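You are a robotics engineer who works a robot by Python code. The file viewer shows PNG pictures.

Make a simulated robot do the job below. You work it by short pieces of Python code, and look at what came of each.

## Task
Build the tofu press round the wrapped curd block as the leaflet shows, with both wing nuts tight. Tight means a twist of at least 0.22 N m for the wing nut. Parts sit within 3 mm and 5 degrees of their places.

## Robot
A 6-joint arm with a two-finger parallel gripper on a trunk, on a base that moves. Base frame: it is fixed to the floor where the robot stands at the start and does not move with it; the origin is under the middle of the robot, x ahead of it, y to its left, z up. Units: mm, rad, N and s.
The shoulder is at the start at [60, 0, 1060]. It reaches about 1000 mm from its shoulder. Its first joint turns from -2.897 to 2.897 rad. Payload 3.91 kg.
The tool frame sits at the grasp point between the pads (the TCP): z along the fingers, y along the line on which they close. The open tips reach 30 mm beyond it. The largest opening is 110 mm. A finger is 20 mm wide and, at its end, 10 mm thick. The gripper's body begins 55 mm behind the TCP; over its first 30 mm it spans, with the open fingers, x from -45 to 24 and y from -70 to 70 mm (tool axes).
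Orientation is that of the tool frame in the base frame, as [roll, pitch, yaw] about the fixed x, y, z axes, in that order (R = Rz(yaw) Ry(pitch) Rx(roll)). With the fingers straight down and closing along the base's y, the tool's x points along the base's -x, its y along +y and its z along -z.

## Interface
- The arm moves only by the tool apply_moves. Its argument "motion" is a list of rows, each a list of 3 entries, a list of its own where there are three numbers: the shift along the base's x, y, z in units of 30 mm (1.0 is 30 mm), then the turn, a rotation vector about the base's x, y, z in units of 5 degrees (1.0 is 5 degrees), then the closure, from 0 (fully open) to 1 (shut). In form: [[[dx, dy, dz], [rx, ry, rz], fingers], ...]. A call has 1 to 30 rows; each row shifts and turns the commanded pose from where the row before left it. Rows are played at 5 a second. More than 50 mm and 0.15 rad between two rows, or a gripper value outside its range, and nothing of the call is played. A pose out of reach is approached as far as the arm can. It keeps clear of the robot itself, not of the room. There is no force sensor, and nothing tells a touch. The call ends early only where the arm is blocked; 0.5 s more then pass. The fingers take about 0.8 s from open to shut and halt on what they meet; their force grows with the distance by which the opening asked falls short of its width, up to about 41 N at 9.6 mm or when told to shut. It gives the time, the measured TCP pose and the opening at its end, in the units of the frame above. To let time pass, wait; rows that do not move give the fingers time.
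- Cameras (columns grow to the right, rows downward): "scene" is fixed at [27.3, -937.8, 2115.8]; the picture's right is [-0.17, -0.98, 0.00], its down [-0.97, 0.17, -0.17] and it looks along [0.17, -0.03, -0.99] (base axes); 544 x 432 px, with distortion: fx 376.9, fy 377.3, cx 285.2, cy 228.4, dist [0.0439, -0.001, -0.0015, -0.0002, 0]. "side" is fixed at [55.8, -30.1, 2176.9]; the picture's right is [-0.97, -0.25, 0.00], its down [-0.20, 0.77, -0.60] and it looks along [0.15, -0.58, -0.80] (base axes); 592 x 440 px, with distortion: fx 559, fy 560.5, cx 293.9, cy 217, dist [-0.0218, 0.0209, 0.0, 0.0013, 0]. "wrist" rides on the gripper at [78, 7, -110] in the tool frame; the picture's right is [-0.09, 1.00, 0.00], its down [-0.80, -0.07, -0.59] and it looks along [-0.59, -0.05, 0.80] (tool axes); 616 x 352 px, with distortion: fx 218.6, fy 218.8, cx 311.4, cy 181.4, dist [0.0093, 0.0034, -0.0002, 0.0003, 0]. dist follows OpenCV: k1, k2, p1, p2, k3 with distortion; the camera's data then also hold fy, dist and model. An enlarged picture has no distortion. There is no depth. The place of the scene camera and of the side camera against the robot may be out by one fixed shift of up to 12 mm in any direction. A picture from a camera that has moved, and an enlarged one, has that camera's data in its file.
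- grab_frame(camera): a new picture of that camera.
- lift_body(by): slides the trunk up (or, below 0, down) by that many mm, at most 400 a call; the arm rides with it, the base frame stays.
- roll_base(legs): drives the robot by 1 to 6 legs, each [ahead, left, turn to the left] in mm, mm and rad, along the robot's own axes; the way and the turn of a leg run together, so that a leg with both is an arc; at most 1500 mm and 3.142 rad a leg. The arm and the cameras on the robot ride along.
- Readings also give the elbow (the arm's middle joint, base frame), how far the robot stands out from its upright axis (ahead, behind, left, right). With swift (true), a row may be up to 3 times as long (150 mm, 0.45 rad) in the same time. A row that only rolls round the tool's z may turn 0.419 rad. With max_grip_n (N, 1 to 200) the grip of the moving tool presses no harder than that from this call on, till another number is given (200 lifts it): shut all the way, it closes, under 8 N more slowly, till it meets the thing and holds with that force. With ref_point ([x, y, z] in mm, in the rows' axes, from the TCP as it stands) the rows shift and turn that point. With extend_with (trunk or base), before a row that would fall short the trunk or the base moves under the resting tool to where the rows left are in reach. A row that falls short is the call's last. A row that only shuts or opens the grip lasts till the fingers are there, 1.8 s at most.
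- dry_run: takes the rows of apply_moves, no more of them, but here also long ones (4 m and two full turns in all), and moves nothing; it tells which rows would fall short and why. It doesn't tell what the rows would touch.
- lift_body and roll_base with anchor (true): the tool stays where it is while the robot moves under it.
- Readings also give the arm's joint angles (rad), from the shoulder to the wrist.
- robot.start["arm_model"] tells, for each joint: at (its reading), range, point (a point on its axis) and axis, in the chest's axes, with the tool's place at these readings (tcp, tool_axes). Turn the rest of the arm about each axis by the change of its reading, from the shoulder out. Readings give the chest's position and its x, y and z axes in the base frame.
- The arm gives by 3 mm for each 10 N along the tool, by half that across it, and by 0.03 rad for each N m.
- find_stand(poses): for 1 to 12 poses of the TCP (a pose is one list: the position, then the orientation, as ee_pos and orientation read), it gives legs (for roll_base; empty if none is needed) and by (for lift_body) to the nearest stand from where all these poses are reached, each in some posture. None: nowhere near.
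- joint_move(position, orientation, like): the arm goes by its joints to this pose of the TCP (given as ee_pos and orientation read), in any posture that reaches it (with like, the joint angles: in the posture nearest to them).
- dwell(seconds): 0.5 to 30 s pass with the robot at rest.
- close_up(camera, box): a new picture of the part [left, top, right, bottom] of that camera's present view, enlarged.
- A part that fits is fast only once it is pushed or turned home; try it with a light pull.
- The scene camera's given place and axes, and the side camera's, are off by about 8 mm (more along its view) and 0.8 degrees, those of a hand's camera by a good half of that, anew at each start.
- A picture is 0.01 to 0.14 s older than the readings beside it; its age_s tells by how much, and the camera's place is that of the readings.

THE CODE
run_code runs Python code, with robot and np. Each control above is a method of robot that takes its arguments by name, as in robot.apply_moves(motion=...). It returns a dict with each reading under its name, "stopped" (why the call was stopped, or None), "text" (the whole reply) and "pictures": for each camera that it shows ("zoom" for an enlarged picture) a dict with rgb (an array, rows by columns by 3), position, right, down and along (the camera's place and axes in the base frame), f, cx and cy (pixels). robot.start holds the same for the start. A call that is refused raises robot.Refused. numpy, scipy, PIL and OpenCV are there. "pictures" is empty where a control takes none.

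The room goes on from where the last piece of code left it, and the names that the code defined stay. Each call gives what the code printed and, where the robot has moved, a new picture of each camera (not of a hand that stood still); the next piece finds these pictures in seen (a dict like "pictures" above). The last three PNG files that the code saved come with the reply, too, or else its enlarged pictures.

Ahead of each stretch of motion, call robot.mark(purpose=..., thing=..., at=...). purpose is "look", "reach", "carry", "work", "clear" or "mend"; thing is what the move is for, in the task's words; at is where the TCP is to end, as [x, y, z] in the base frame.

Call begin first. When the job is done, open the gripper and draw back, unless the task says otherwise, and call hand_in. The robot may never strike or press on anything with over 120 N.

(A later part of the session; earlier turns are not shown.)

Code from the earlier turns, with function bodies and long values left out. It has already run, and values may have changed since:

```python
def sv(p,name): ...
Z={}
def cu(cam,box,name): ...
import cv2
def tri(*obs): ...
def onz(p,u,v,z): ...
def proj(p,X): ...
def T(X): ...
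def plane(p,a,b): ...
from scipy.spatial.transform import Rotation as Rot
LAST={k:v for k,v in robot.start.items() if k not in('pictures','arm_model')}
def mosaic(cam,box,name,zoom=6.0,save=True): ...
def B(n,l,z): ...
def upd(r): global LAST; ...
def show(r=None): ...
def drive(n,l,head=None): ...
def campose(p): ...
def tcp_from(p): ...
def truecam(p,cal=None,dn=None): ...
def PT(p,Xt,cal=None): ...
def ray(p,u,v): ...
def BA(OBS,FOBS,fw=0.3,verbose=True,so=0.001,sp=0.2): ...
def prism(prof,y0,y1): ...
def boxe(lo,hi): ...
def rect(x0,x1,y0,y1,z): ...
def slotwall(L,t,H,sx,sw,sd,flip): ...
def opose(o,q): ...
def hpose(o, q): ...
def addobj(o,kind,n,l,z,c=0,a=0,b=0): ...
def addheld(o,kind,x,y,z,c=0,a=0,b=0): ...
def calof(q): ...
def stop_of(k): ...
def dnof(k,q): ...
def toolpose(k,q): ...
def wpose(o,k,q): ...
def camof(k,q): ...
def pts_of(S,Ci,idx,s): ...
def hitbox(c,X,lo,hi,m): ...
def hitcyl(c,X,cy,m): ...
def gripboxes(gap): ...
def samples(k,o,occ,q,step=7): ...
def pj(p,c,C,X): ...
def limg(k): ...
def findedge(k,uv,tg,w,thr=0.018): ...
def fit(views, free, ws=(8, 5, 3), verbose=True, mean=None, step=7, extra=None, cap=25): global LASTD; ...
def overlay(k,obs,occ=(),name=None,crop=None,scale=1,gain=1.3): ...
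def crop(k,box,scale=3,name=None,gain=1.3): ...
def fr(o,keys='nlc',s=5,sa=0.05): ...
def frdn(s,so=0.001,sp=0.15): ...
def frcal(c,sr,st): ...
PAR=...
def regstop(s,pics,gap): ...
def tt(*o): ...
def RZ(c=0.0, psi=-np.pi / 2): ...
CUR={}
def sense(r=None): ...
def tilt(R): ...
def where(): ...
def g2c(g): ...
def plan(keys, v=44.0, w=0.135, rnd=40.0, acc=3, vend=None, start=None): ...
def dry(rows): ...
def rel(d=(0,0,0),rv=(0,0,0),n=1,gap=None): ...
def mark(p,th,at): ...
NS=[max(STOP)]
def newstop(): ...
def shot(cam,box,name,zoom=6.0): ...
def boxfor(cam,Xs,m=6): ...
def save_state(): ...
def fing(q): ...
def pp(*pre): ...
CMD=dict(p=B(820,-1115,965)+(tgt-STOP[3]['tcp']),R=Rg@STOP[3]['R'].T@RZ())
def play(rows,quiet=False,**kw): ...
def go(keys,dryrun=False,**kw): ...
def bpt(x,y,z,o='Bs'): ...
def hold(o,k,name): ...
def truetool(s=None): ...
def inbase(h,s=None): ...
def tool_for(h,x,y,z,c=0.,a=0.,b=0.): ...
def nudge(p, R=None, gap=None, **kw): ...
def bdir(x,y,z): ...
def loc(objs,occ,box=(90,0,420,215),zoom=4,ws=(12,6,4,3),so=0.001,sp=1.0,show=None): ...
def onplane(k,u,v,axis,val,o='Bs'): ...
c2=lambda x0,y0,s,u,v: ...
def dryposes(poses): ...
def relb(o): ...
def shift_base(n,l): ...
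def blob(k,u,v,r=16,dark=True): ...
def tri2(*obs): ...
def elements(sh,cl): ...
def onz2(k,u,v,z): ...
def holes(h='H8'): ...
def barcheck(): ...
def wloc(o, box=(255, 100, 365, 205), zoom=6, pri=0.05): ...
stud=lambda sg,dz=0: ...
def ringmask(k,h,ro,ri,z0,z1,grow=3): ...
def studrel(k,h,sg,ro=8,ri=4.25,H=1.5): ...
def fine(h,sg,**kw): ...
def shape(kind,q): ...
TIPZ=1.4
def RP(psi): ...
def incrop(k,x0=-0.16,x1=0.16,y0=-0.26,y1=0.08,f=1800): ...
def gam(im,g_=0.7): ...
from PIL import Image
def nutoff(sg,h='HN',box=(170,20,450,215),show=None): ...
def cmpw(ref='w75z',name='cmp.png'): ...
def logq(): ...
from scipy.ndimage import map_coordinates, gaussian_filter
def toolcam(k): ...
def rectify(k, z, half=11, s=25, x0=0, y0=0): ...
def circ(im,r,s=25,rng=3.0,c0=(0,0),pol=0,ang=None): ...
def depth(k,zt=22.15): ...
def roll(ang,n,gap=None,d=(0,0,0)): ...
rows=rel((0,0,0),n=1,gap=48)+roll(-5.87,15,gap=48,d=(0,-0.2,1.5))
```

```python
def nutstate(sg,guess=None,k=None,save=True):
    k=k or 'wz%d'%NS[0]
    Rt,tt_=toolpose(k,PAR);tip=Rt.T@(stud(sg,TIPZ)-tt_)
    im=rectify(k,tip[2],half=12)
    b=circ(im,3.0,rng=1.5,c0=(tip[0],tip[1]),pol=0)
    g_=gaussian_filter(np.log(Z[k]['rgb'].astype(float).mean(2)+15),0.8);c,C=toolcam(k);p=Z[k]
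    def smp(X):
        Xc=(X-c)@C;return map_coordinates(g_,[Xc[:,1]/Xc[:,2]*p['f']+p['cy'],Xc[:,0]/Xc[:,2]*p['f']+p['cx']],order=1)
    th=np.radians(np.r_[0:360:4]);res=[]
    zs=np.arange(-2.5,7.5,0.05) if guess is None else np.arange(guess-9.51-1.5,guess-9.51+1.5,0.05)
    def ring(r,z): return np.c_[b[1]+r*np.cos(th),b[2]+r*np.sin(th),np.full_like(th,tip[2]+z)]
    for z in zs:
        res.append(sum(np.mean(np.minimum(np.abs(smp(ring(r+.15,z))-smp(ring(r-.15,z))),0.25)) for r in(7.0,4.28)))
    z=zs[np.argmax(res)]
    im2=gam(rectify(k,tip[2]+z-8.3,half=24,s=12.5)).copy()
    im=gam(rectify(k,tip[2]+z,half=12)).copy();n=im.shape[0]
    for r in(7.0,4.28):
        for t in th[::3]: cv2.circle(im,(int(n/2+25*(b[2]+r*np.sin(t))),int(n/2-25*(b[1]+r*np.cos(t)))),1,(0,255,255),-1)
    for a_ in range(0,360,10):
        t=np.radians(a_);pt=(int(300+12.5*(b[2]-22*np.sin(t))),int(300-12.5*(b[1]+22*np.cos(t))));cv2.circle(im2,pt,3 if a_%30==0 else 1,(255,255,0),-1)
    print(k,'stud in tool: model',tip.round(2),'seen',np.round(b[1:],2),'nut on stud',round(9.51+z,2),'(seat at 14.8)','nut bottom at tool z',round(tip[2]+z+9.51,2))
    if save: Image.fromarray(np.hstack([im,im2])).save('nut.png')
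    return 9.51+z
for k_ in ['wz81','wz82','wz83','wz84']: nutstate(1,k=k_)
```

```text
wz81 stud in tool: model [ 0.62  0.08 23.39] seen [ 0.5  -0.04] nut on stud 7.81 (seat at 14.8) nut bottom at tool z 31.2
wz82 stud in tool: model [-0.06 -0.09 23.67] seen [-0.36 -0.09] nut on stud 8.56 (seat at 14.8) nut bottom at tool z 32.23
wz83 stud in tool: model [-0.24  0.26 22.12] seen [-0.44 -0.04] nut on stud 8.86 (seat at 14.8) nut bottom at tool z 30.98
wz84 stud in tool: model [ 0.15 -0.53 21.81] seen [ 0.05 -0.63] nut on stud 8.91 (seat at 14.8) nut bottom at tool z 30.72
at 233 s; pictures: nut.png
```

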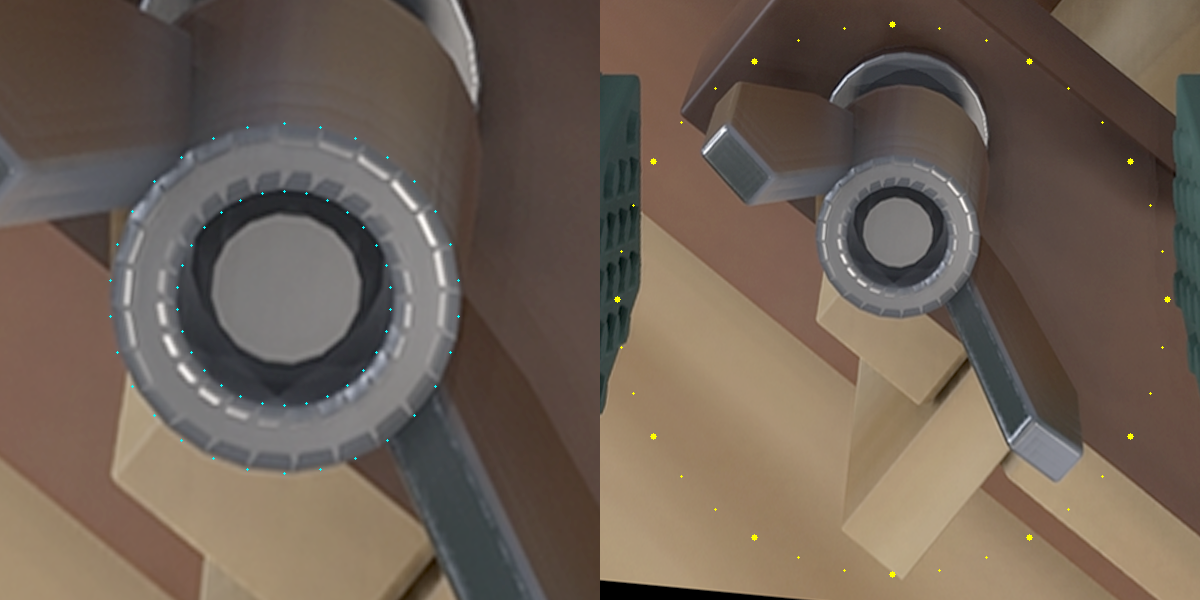

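```python
mark('work','wing nut',stud(1,TIPZ)+np.array([0,0,20.5]))
rows=rel(bdir(0.25,0.2,0),n=1,gap=44)+rel((0,0,0),n=1,gap=0)
rows=rel((0,0,0),n=1,gap=0)+roll(5.9,15,gap=0,d=np.array(bdir(0.25,0.1,-1.3)))
dry(rows)
play(rows,max_grip_n=15)
o=nutoff(1);logq();cmpw();nutstate(1)
```

```text
16 rows: every row is in reach
t 239.8 TCP [784.85 -71.04 963.84] read [783.4 -71.5 963.3] yaw,lean n,l [-0.4581  0.0023 -0.002 ] gap 15.0 q [-0.911, 1.204, 0.0, 0.48, -0.003, 1.454, 2.943] chest 1060.3 stop None
   meas-cmd [-0.43  3.18  1.81] rot about n,l,z [-0.002  -0.0023 -0.0069]
w85 (776, 1115, 3) 6 tiles
dn85.0=-0.0009(0.0006)  dn85.1=-0.0004(0.0007)  dn85.2=0.0004(0.0005)  dn85.3=-1.11(0.09)  dn85.4=-0.66(0.07)  dn85.5=-0.27(0.14)
res w85/Bs:431,0.37 w85/L1:151,0.65 w85/L2:36,0.22 w85/E1:41,0.80 w85/E2:123,0.34 w85/D:90,1.14 w85/R2:89,0.70
true [784.15 -72.12 963.57] true-cmd [-1.14  2.1   1.54]
nut-tip [  0.03   0.34 -11.01] axis-tip [-0.24  0.39 -9.36]
q7 2.943 q1 -0.911 yaw lag meas -0.0069 true -0.0066
wz85 (420, 615, 3) 2 tiles
wz85 stud in tool: model [ 0.39  0.26 20.64] seen [0.19 0.06] nut on stud 10.21 (seat at 14.8) nut bottom at tool z 30.85
at 240 s; pictures: scene, wrist, side, cmp.png, nut.png
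```

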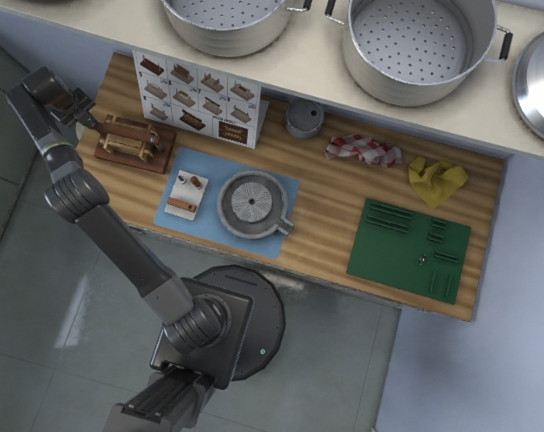

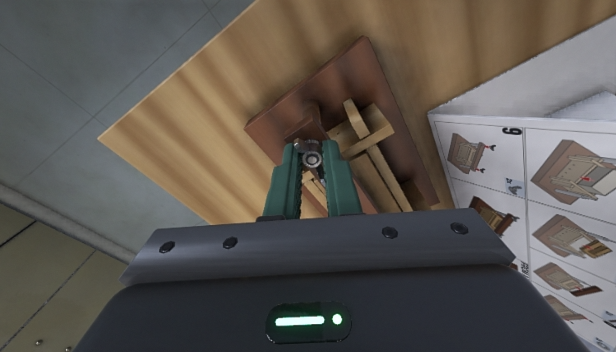

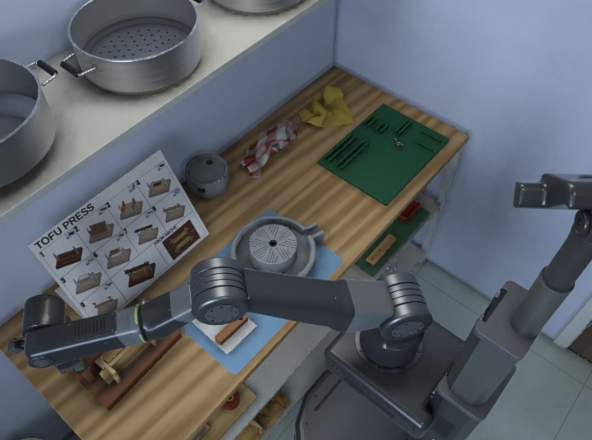

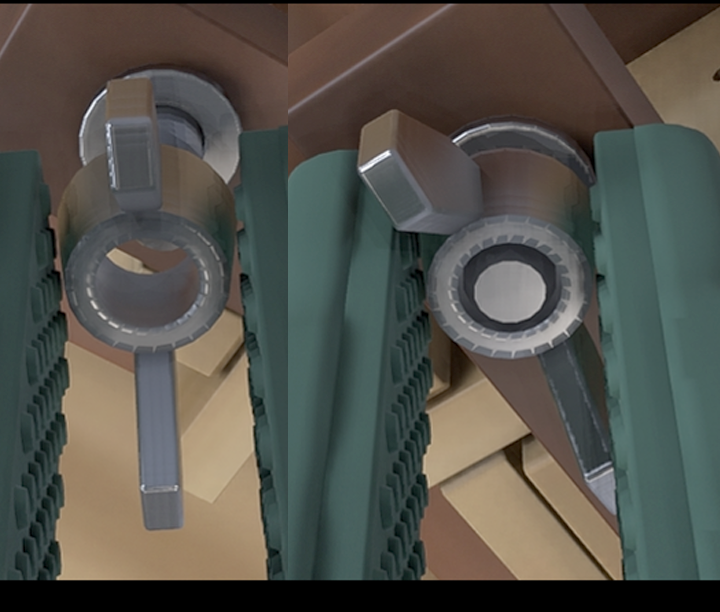

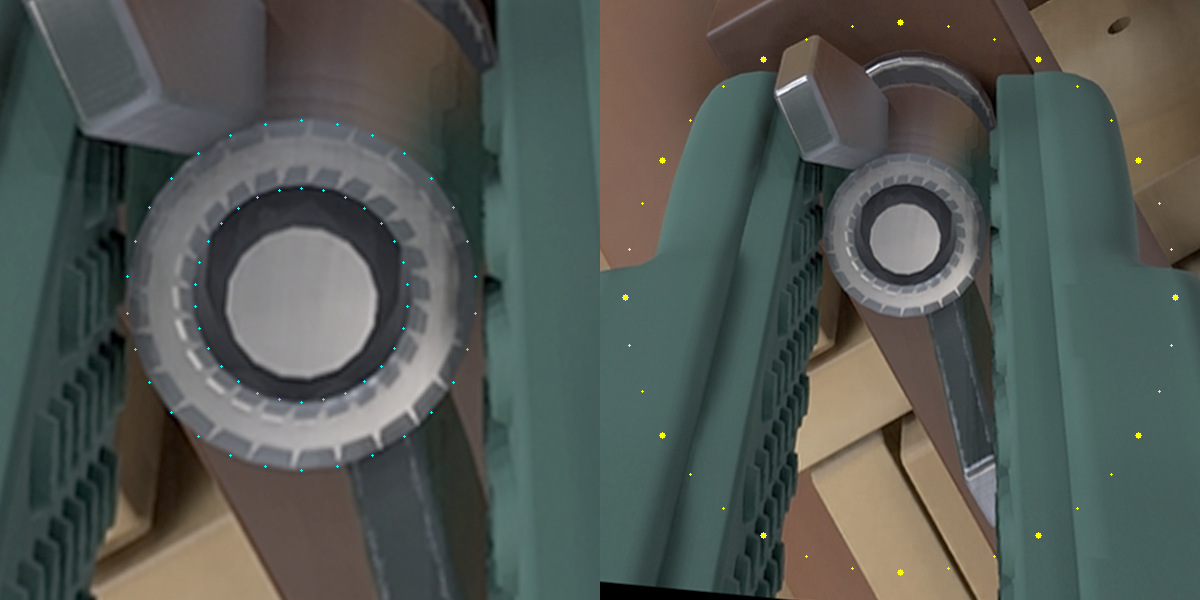

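```python
def stroke(sg,ang=5.9,lift=0.0,feed=-1.25,N=15,lat=(0,0),back=5.9):
    play(rel((0,0,0),n=1,gap=48)+roll(-back,int(np.ceil(back/0.415)),gap=48,d=np.array(bdir(lat[0],lat[1],lift))),quiet=True)
    play(rel((0,0,0),n=1,gap=0)+roll(ang,int(np.ceil(ang/0.415)),gap=0,d=(0,0,feed)),max_grip_n=N)
    o=nutoff(sg);logq();cmpw();return nutstate(sg)
d1=stroke(1,lift=0.4,lat=(0.1,-0.15))
if 11.2<d1<11.9 and LAST.get('stopped') is None:
    d2=stroke(1)
```

```text
t 250.6 TCP [784.89 -72.33 963.18] read [785.5 -72.3 962.6] yaw,lean n,l [-0.4635 -0.0017 -0.0002] gap 14.5 q [-0.909, 1.21, 0.0, 0.473, 0.002, 1.459, 2.946] chest 1060.3 stop None
   meas-cmd [-0.54  1.78  2.  ] rot about n,l,z [-0.0002  0.0017 -0.0122]
w86 (776, 1115, 3) 6 tiles
dn86.0=-0.0005(0.0006)  dn86.1=-0.0003(0.0007)  dn86.2=0.0007(0.0005)  dn86.3=-0.07(0.08)  dn86.4=0.66(0.07)  dn86.5=-0.45(0.14)
res w86/Bs:434,0.24 w86/L1:150,0.30 w86/L2:34,0.24 w86/E1:42,0.87 w86/E2:123,0.26 w86/D:90,1.26 w86/R2:88,0.72
true [784.54 -71.77 962.74] true-cmd [-0.89  2.34  1.55]
nut-tip [  0.44   0.06 -11.84] axis-tip [  0.16   0.1  -10.2 ]
q7 2.946 q1 -0.909 yaw lag meas -0.0122 true -0.0116
wz86 (420, 615, 3) 2 tiles
wz86 stud in tool: model [-0.1   0.16 19.8 ] seen [-0.2  -0.14] nut on stud 11.36 (seat at 14.8) nut bottom at tool z 31.16
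t 261.2 TCP [783.76 -71.58 963.44] read [785.4 -72.7 960.7] yaw,lean n,l [-0.4673 -0.0004 -0.0034] gap 14.7 q [-0.911, 1.208, 0.0, 0.48, -0.002, 1.452, 2.95] chest 1060.3 stop None
   meas-cmd [-1.67  2.53  3.51] rot about n,l,z [-0.0034  0.0004 -0.0161]
w87 (776, 1115, 3) 6 tiles
dn87.0=0.0005(0.0006)  dn87.1=-0.0013(0.0007)  dn87.2=0.0027(0.0005)  dn87.3=0.79(0.09)  dn87.4=-0.42(0.07)  dn87.5=-2.01(0.15)
res w87/Bs:430,0.50 w87/L1:149,0.65 w87/L2:33,0.20 w87/E1:41,1.22 w87/E2:122,0.37 w87/D:88,1.23 w87/R2:76,0.35
true [784.66 -71.6  961.44] true-cmd [-0.77  2.51  1.5 ]
nut-tip [  0.54  -0.12 -13.14] axis-tip [  0.26  -0.07 -11.5 ]
q7 2.95 q1 -0.911 yaw lag meas -0.0161 true -0.0134
wz87 (420, 615, 3) 2 tiles
wz87 stud in tool: model [-0.29  0.08 18.5 ] seen [-0.19  0.  ] nut on stud 12.61 (seat at 14.8) nut bottom at tool z 31.11
at 261 s; pictures: scene, wrist, side, cmp.png, nut.png
```

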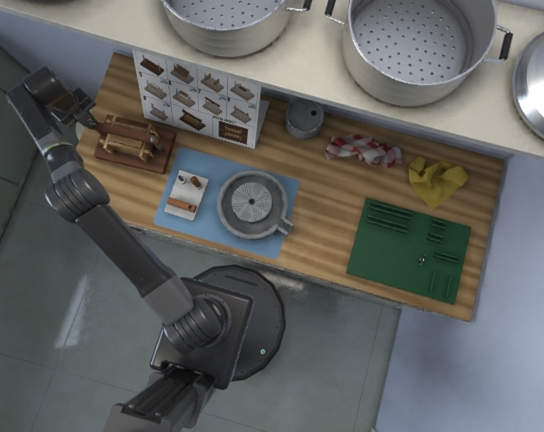

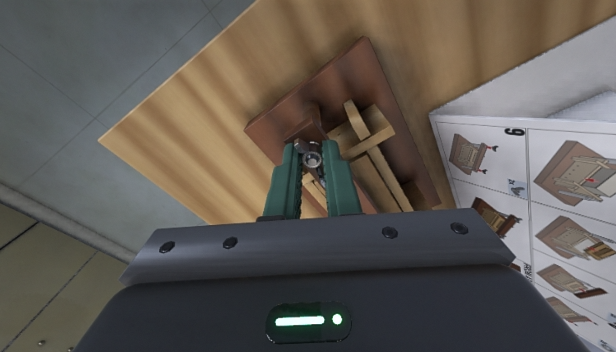

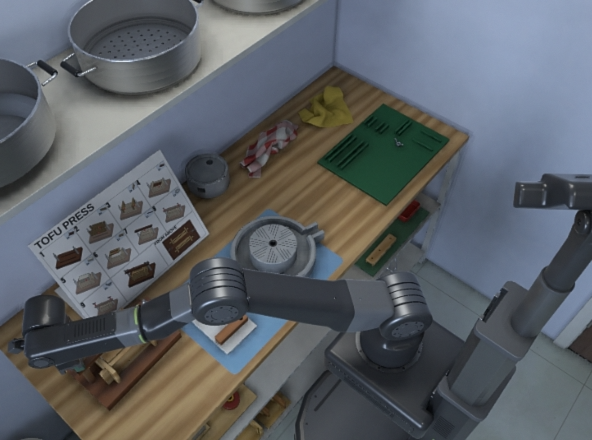

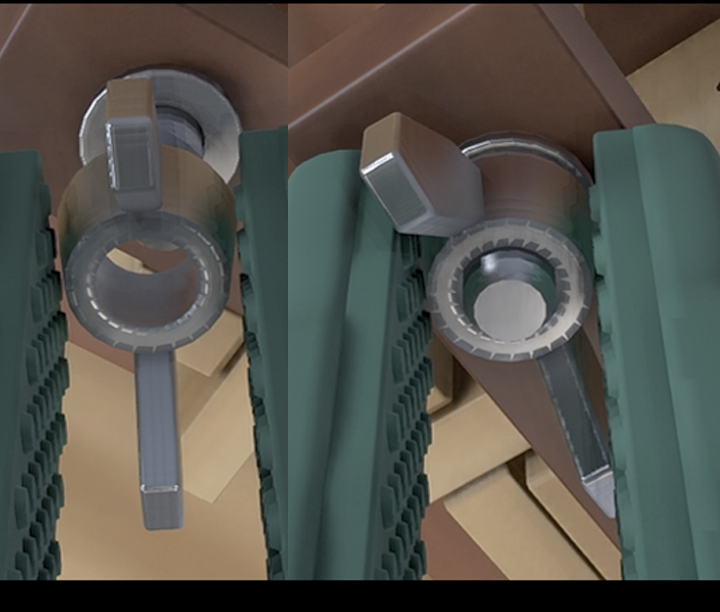

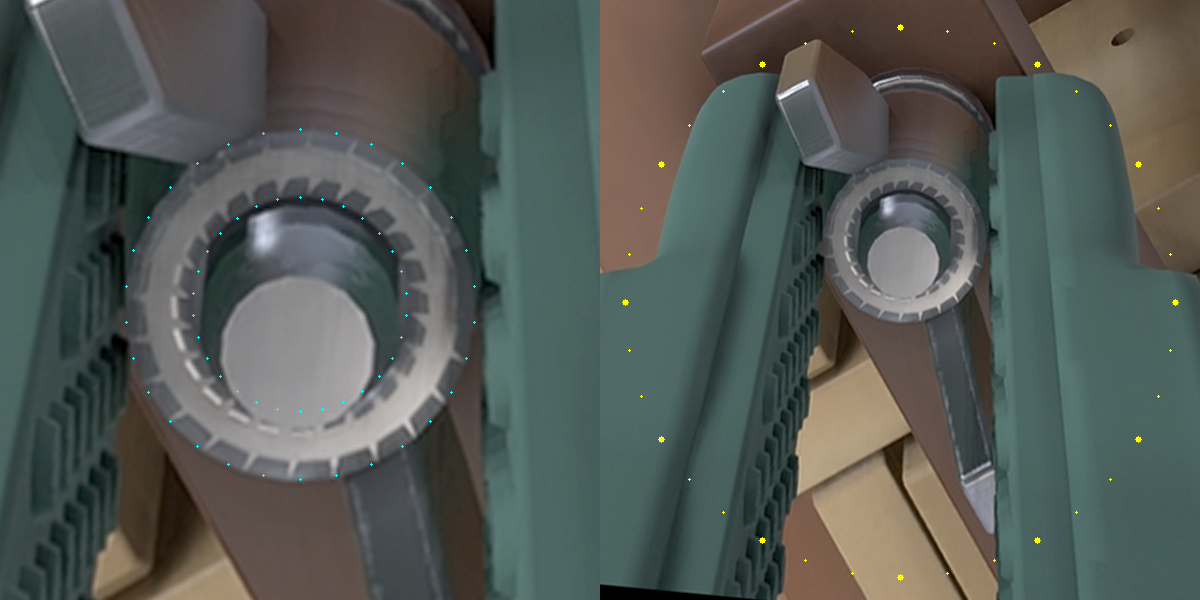

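```python
def arcfit(k,x0,y0,z0,r0,angs,dr=0.8,dz=2.0,pol=0,fixr=False):
    g_=gaussian_filter(np.log(Z[k]['rgb'].astype(float).mean(2)+15),0.7);c,C=toolcam(k);p=Z[k];th=np.radians(angs)
    def smp(r,z):
        X=np.c_[x0+r*np.cos(th),y0+r*np.sin(th),np.full_like(th,z)];Xc=(X-c)@C
        return map_coordinates(g_,[Xc[:,1]/Xc[:,2]*p['f']+p['cy'],Xc[:,0]/Xc[:,2]*p['f']+p['cx']],order=1)
    best=(-1,)
    for r in ([r0] if fixr else np.arange(r0-dr,r0+dr,0.04)):
        for z in np.arange(z0-dz,z0+dz,0.05):
            dd=smp(r-.12,z)-smp(r+.12,z);v=np.mean(np.minimum(np.abs(dd) if pol==0 else pol*dd,0.3))
            if v>best[0]: best=(v,r,z)
    return np.round(best,2)
ang=np.r_[-85:-15:2,15:86:2]
print('w74 foot',arcfit('w74',0.28,-0.12,31.67,7.5,ang))
print('w75z foot',arcfit('w75z',0.26,-0.10,31.67,7.5,ang))
print('wz84 foot',arcfit('wz84',0.05,-0.63,30.72,7.5,np.r_[-25:86:2]))
ims=[gam(rectify('w74',31.67,half=12)),gam(rectify('wz87',18.5+14.8,half=12))]
for im,(x,y) in zip(ims,[(0.28,-0.12),(-0.19,0)]):
    for r,col in((7.0,(0,255,255)),(8.0,(255,255,0))):
        for t in np.radians(np.r_[0:360:10]): cv2.circle(im,(int(300+25*(y+r*np.sin(t))),int(300-25*(x+r*np.cos(t)))),1,col,-1)
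Image.fromarray(np.hstack(ims)).save('gap.png')
p=shot('side',[60,340,100,380],'sS',6)
```

```text
w74 foot [ 0.27  8.1  31.97]
w75z foot [ 0.18  7.94 32.37]
wz84 foot [ 0.27  7.94 31.42]
sS (449, 599, 3) 1 tiles
at 261 s; pictures: gap.png, sS.png
```

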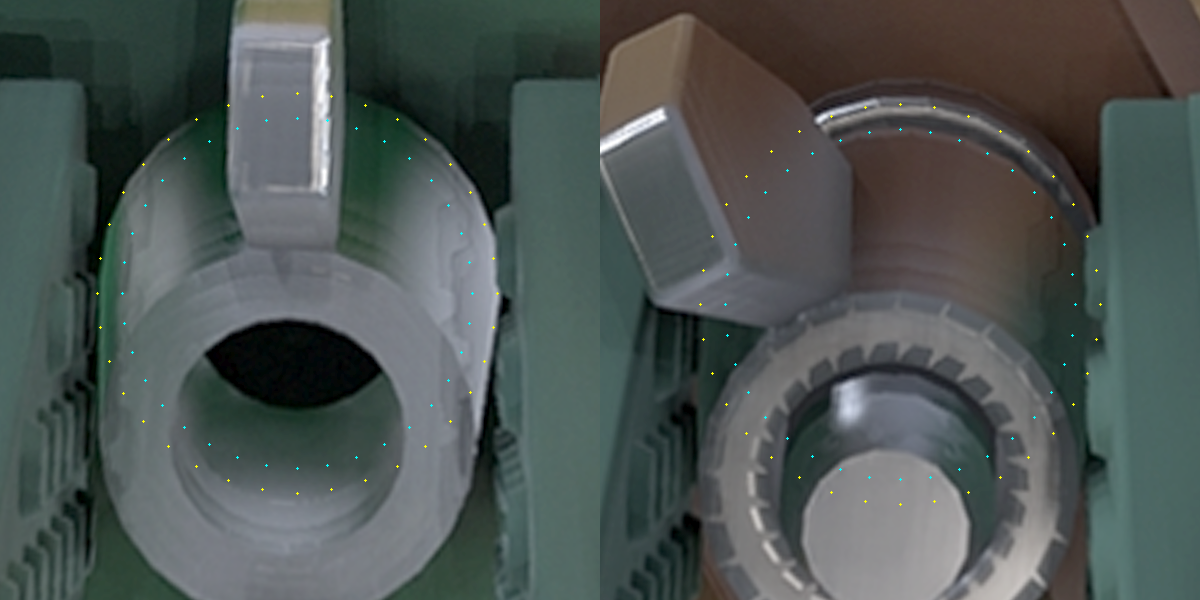

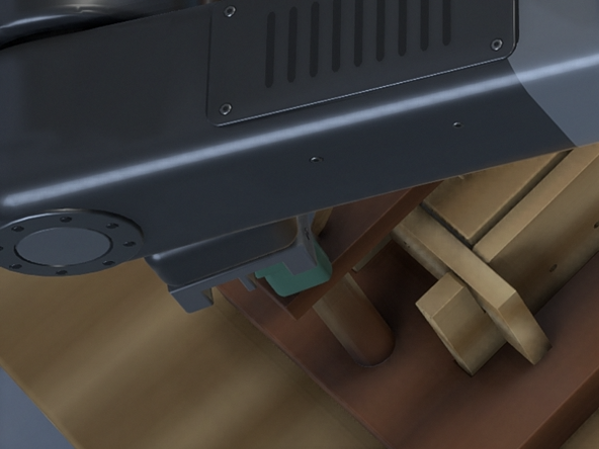

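```python
d3=stroke(1,lift=0.2,lat=(-0.1,0))
def gapview(sg,name='gap.png'):
    k='wz%d'%NS[0];Rt,tt_=toolpose(k,PAR);tip=Rt.T@(stud(sg,TIPZ)-tt_)
    b=circ(rectify(k,tip[2],half=12),3.0,rng=1.5,c0=(tip[0],tip[1]),pol=0)
    im=gam(rectify(k,tip[2]+14.7,half=12,s=40)).copy()
    for r,col in((8.0,(255,255,0)),):
        for t in np.radians(np.r_[0:360:10]): cv2.circle(im,(int(480+40*(b[2]+r*np.sin(t))),int(480-40*(b[1]+r*np.cos(t)))),1,col,-1)
    Image.fromarray(im[:560]).save(name)
gapview(1)
```

```text
t 271.7 TCP [785.97 -71.83 960.88] read [785.3 -71.4 959.5] yaw,lean n,l [-0.4589 -0.0024  0.0033] gap 14.9 q [-0.909, 1.21, 0.0, 0.48, 0.003, 1.449, 2.941] chest 1060.3 stop None
   meas-cmd [0.53 2.38 2.  ] rot about n,l,z [ 0.0032  0.0024 -0.0077]
w88 (776, 1115, 3) 6 tiles
dn88.0=-0.0005(0.0006)  dn88.1=-0.0004(0.0007)  dn88.2=0.0007(0.0005)  dn88.3=-1.02(0.08)  dn88.4=0.72(0.07)  dn88.5=-0.77(0.14)
res w88/Bs:435,0.30 w88/L1:145,0.51 w88/L2:33,0.26 w88/E1:41,0.58 w88/E2:117,0.21 w88/D:86,1.14 w88/R2:73,0.60
true [784.74 -71.63 960.11] true-cmd [-0.7   2.58  1.23]
nut-tip [  0.67  -0.13 -14.46] axis-tip [  0.39  -0.09 -12.82]
q7 2.941 q1 -0.909 yaw lag meas -0.0077 true -0.007
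wz88 (420, 615, 3) 2 tiles
wz88 stud in tool: model [-0.36  0.07 17.18] seen [-0.48  0.05] nut on stud 13.96 (seat at 14.8) nut bottom at tool z 31.14
at 272 s; pictures: scene, wrist, side, cmp.png, nut.png, gap.png
```

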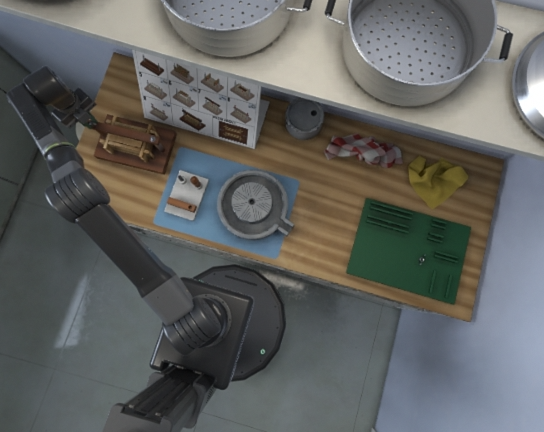

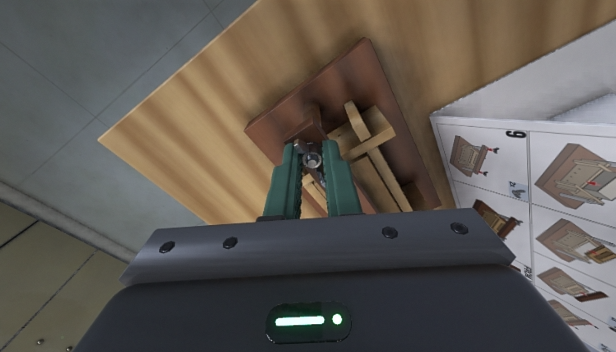

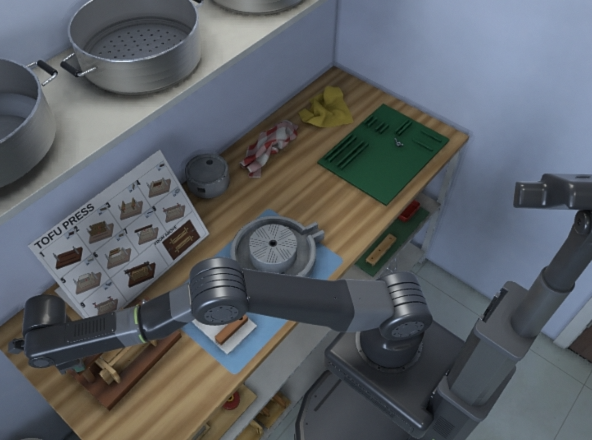

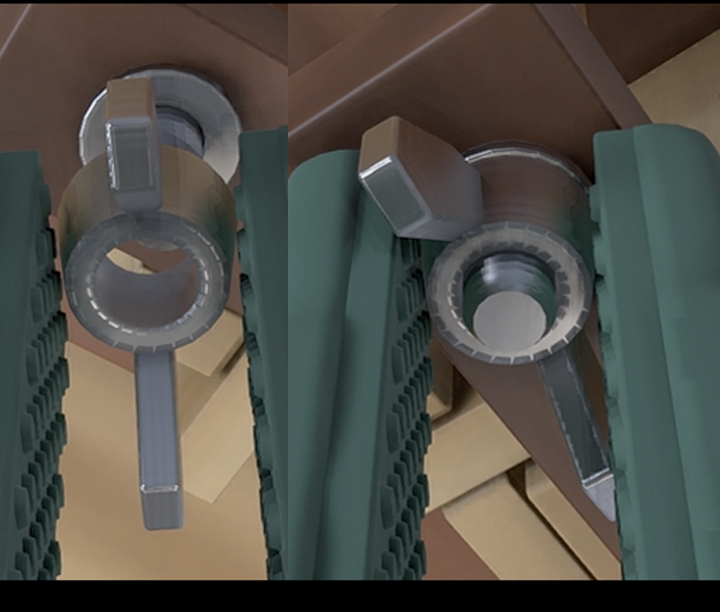

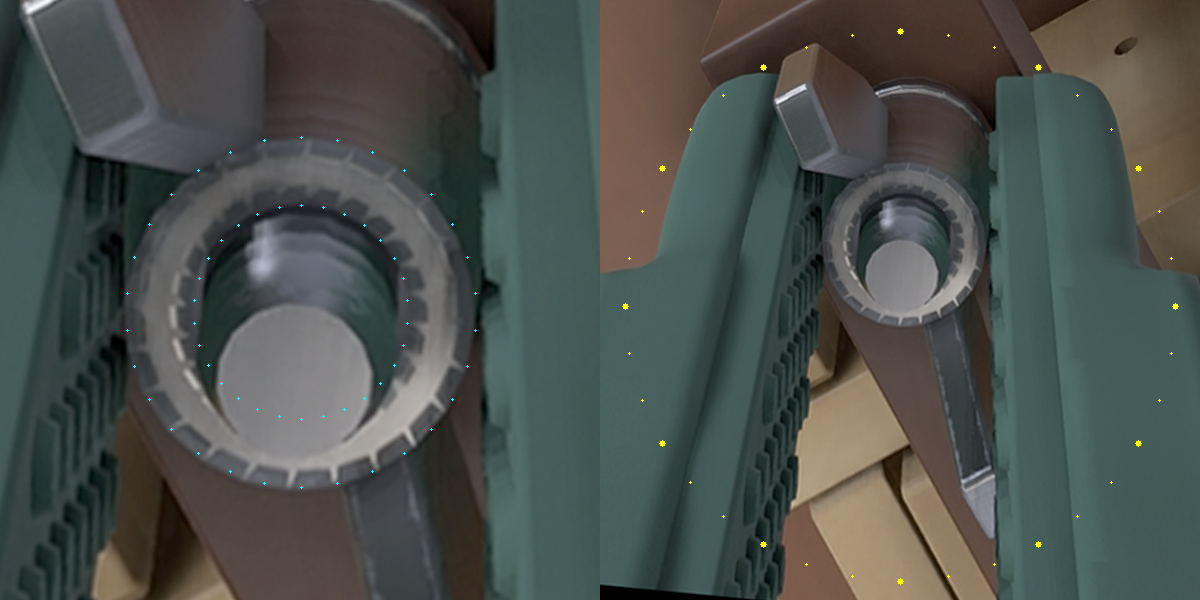

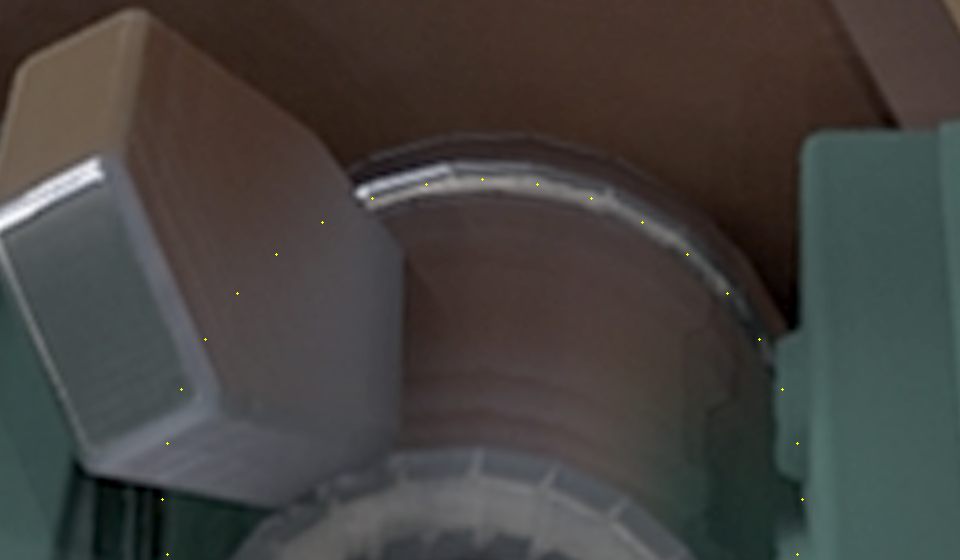

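```python
def lag():
    return Rot.from_matrix(CUR['R']@CMD['R'].T).as_rotvec()[2]
def creep(maxang,step=0.35,g0=15.5,l0=0.004):
    done=0
    while done+step<=maxang+1e-6:
        play(roll(step,1,gap=0,d=(0,0,-1.25*step/2/np.pi)),quiet=True);done+=step
        gp=LAST['finger_gap'];print('turned %.2f gap %.1f lag %.4f q7 %.3f t %.1f'%(done,gp,lag(),LAST['joint angles'][-1],LAST['clock']),LAST.get('stopped'))
        if gp>g0 or lag()>l0 or LAST.get('stopped'): break
    return done
print({k_:v for k_,v in LAST.items() if k_ not in('pictures','text')})
play(rel((0,0,0),n=1,gap=48)+roll(-5.9,15,gap=48,d=np.array(bdir(-0.2,0,0.1))),quiet=True)
o=nutoff(1);logq();cmpw();gapview(1)
```

```text
{'stopped': None, 'clock': 271.7, 'ee_pos': [674.6, -408.3, 959.5], 'orientation': [-3.139, -0.002, 0.657], 'finger_gap': 14.9, 'joint angles': [-0.909, 1.21, 0.0, 0.48, 0.003, 1.449, 2.941], 'elbow': [328.7, -505.9, 1260.4], "joints allow a turn about the tool's z of": [0.0, -5.934], 'trunk travel left (down, up)': [-475.0, 65.0], 'robot x, y, heading': [-72.9, -651.8, -0.451], 'stands out': [629.0, 280.0, 637.0, 280.0], 'chest position': [-70.0, -650.7, 1060.3], 'chest axes': [[0.8999, -0.4361, -0.0012], [0.4361, 0.8999, -0.0021], [0.002, 0.0014, 1.0]]}
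w89 (776, 1115, 3) 6 tiles
dn89.0=-0.0001(0.0006)  dn89.1=0.0006(0.0006)  dn89.2=-0.0009(0.0005)  dn89.3=-1.21(0.08)  dn89.4=0.99(0.06)  dn89.5=0.31(0.13)
res w89/Bs:384,0.28 w89/L1:167,0.32 w89/L2:43,0.39 w89/E1:16,0.27 w89/E2:154,0.41 w89/D:137,1.88 w89/R2:150,0.50
true [784.82 -71.96 958.92] true-cmd [-0.63  2.45 -0.06]
nut-tip [  0.28  -0.27 -15.65] axis-tip [  0.03  -0.14 -14.01]
q7 -2.965 q1 -0.909 yaw lag meas -0.001 true -0.0019
wz89 (420, 615, 3) 2 tiles
at 276 s; pictures: scene, wrist, side, cmp.png, gap.png
```

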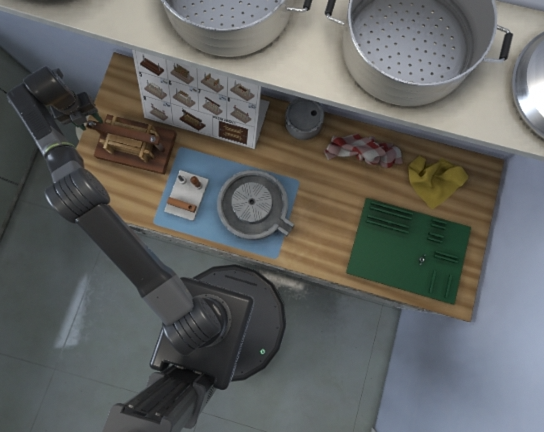

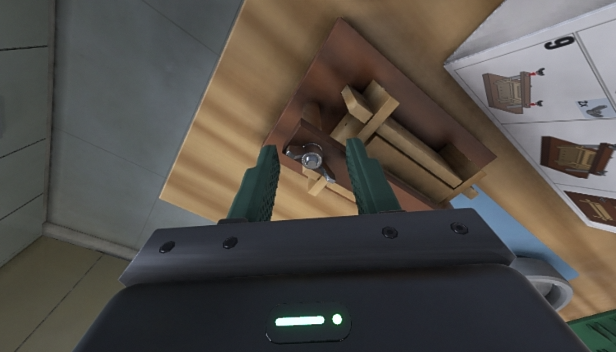

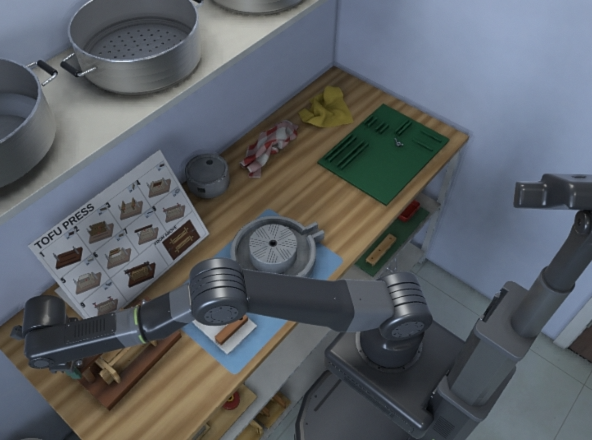

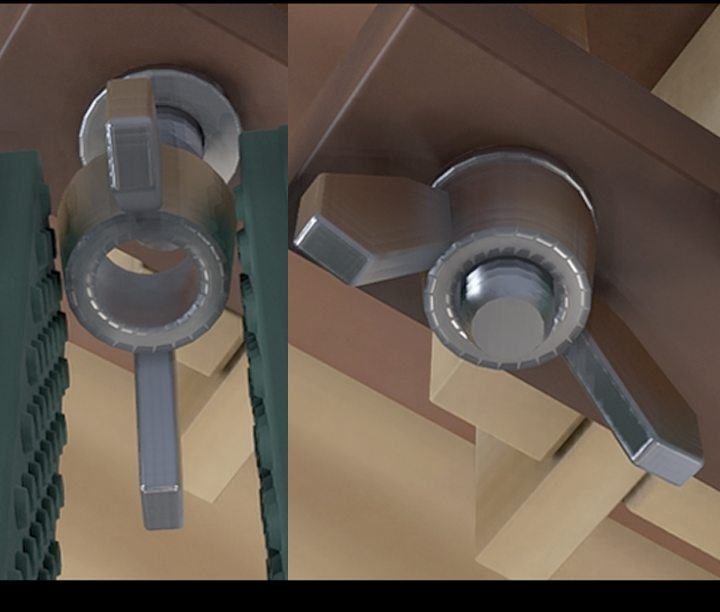

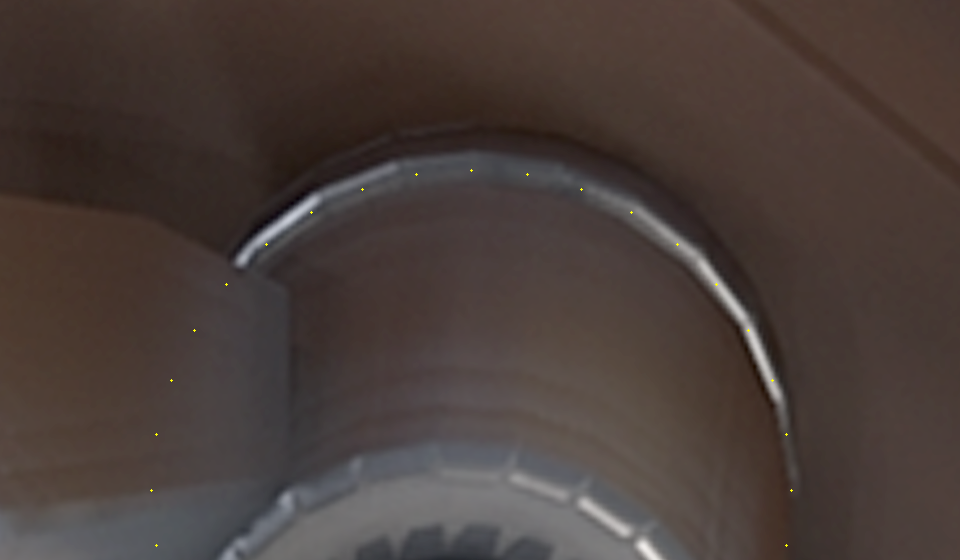

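```python
play(rel((0,0,0.8),n=1,gap=0)+rel((0,0,0),n=1,gap=0),max_grip_n=10)
print('gap',LAST['finger_gap'])
if LAST['finger_gap']<16:
    done=creep(5.85,step=0.365,g0=max(15.7,LAST['finger_gap']+0.6))
o=nutoff(1);logq();cmpw();nutstate(1);gapview(1)
```

```text
t 278.8 TCP [785.78 -71.66 959.91] read [785.6 -71.6 959.4] yaw,lean n,l [-0.8384 -0.0038 -0.0015] gap 14.9 q [-0.909, 1.211, 0.0, 0.473, 0.003, 1.457, -2.964] chest 1060.3 stop None
   meas-cmd [0.33 2.75 0.13] rot about n,l,z [-0.0015  0.0038 -0.004 ]
gap 14.9
turned 0.36 gap 14.8 lag -0.0049 q7 -2.597 t 279.5 None
turned 0.73 gap 15.0 lag -0.0026 q7 -2.236 t 280.1 None
turned 1.09 gap 15.8 lag 0.0034 q7 -1.876 t 280.8 None
w90 (776, 1115, 3) 6 tiles
dn90.0=0.0006(0.0007)  dn90.1=0.0009(0.0006)  dn90.2=0.0021(0.0006)  dn90.3=-0.50(0.07)  dn90.4=0.01(0.07)  dn90.5=-0.96(0.13)
res w90/Bs:257,0.37 w90/L1:174,0.48 w90/L2:72,0.50 w90/E2:183,0.45 w90/D:202,1.67 w90/R2:367,0.54
true [784.7  -71.8  959.81] true-cmd [-0.75  2.61  0.24]
nut-tip [  0.06  -0.27 -14.77] axis-tip [  0.08   0.01 -13.13]
q7 -1.876 q1 -0.909 yaw lag meas 0.0034 true 0.0056
wz90 (420, 615, 3) 2 tiles
wz90 stud in tool: model [ 0.01  0.11 16.87] seen [-0.09 -0.01] nut on stud 14.01 (seat at 14.8) nut bottom at tool z 30.88
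at 281 s; pictures: scene, wrist, side, cmp.png, nut.png, gap.png
```

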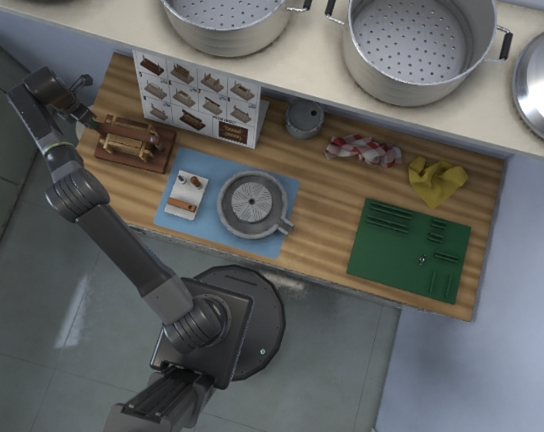

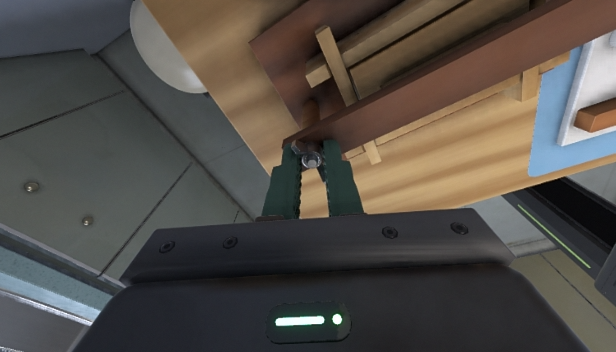

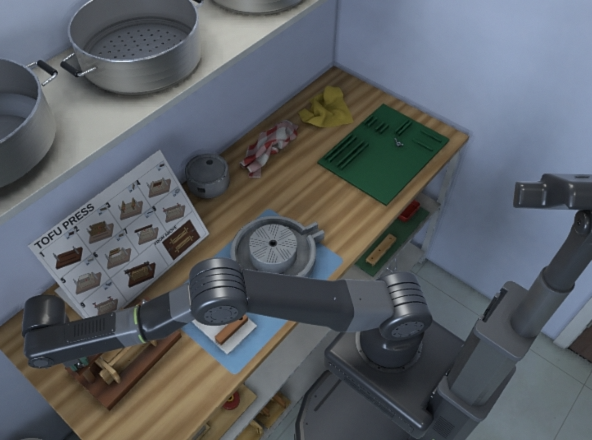

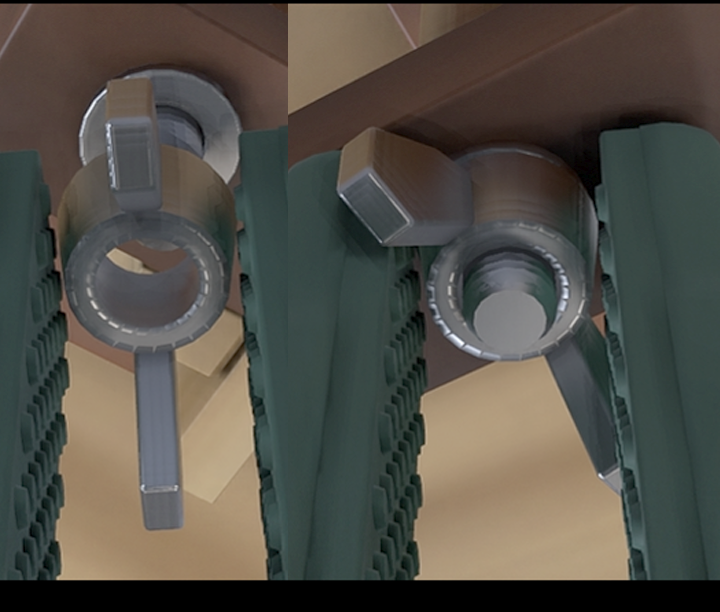

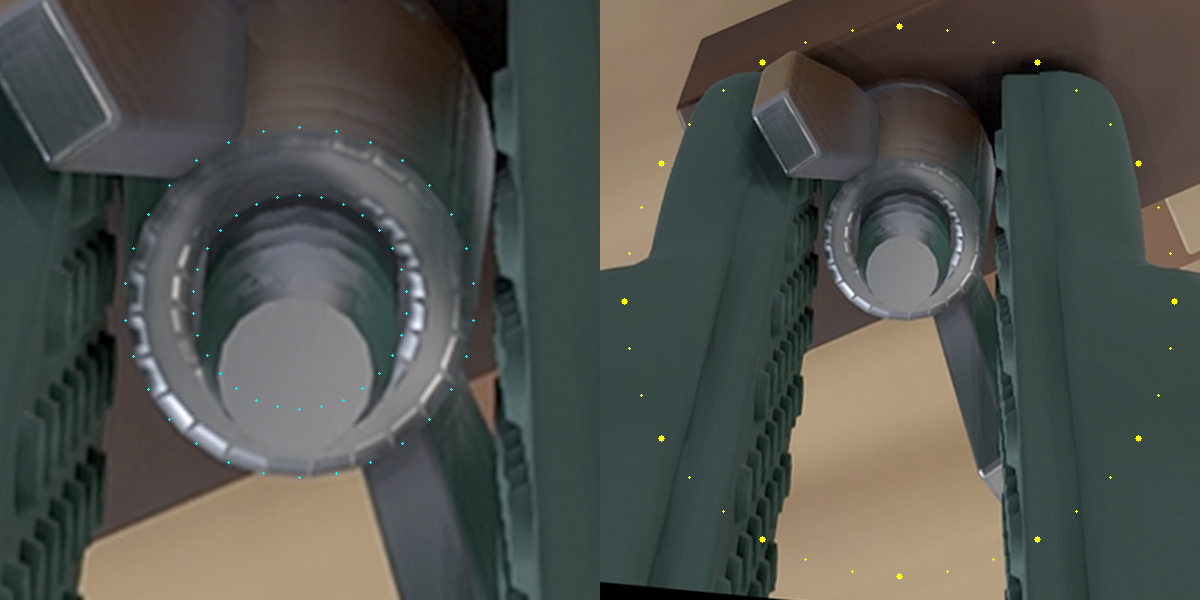

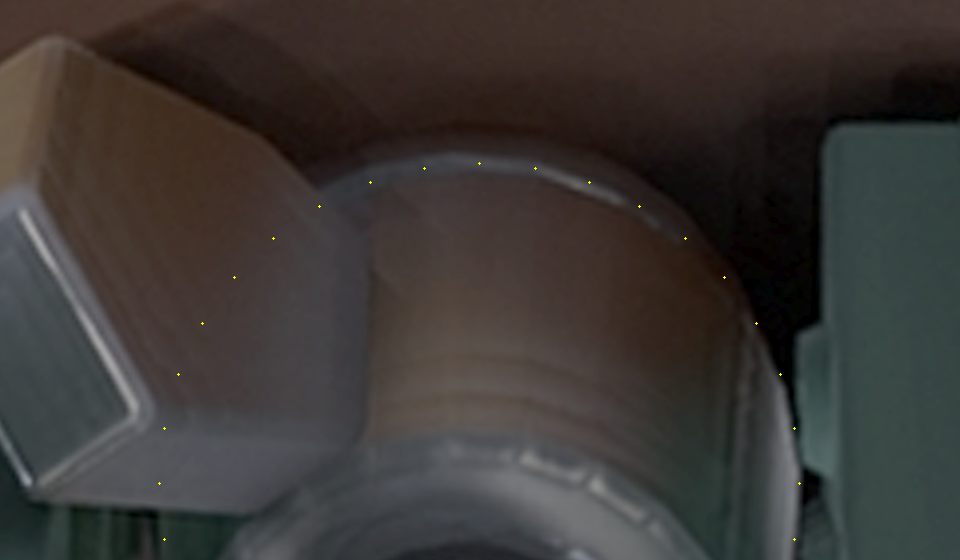

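```python
def wingang(k=None,zrel=-3.9):
    # wing angle in the tool frame from the near wing's top flat, by eye from a rectified picture
    k=k or 'wz%d'%NS[0];Rt,tt_=toolpose(k,PAR);tip=Rt.T@(stud(SG[0],TIPZ)-tt_)
    im=gam(rectify(k,tip[2]+zrel,half=24,s=14,x0=tip[0],y0=tip[1])).copy()
    for a_ in range(0,360,5):
        t=np.radians(a_);cv2.circle(im,(int(336-14*21*np.sin(t)),int(336-14*21*np.cos(t))),3 if a_%30==0 else 1,(255,255,0),-1)
    return im
SG=[1]
prev=wingang()
play(roll(0.22,1,gap=0),quiet=True,max_grip_n=22)
print(LAST['finger_gap'],lag(),LAST['joint angles'])
o=nutoff(1);logq();cmpw()
Image.fromarray(np.hstack([prev,wingang()])).save('wing.png')
```

```text
16.0 0.016255909667812228 [-0.909, 1.213, 0.0, 0.473, 0.002, 1.456, -1.667]
w91 (776, 1115, 3) 6 tiles
dn91.0=0.0006(0.0007)  dn91.1=0.0000(0.0006)  dn91.2=0.0008(0.0006)  dn91.3=0.30(0.06)  dn91.4=0.06(0.08)  dn91.5=-1.01(0.12)
res w91/Bs:261,0.21 w91/L1:133,0.59 w91/L2:150,0.57 w91/E2:171,0.25 w91/D:141,0.99 w91/R2:461,0.60
true [784.63 -71.92 959.92] true-cmd [-0.81  2.49  0.36]
nut-tip [ -0.07  -0.19 -14.66] axis-tip [  0.     0.08 -13.01]
q7 -1.667 q1 -0.909 yaw lag meas 0.0163 true 0.0171
wz91 (420, 615, 3) 2 tiles
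at 281 s; pictures: scene, wrist, side, cmp.png, wing.png
```

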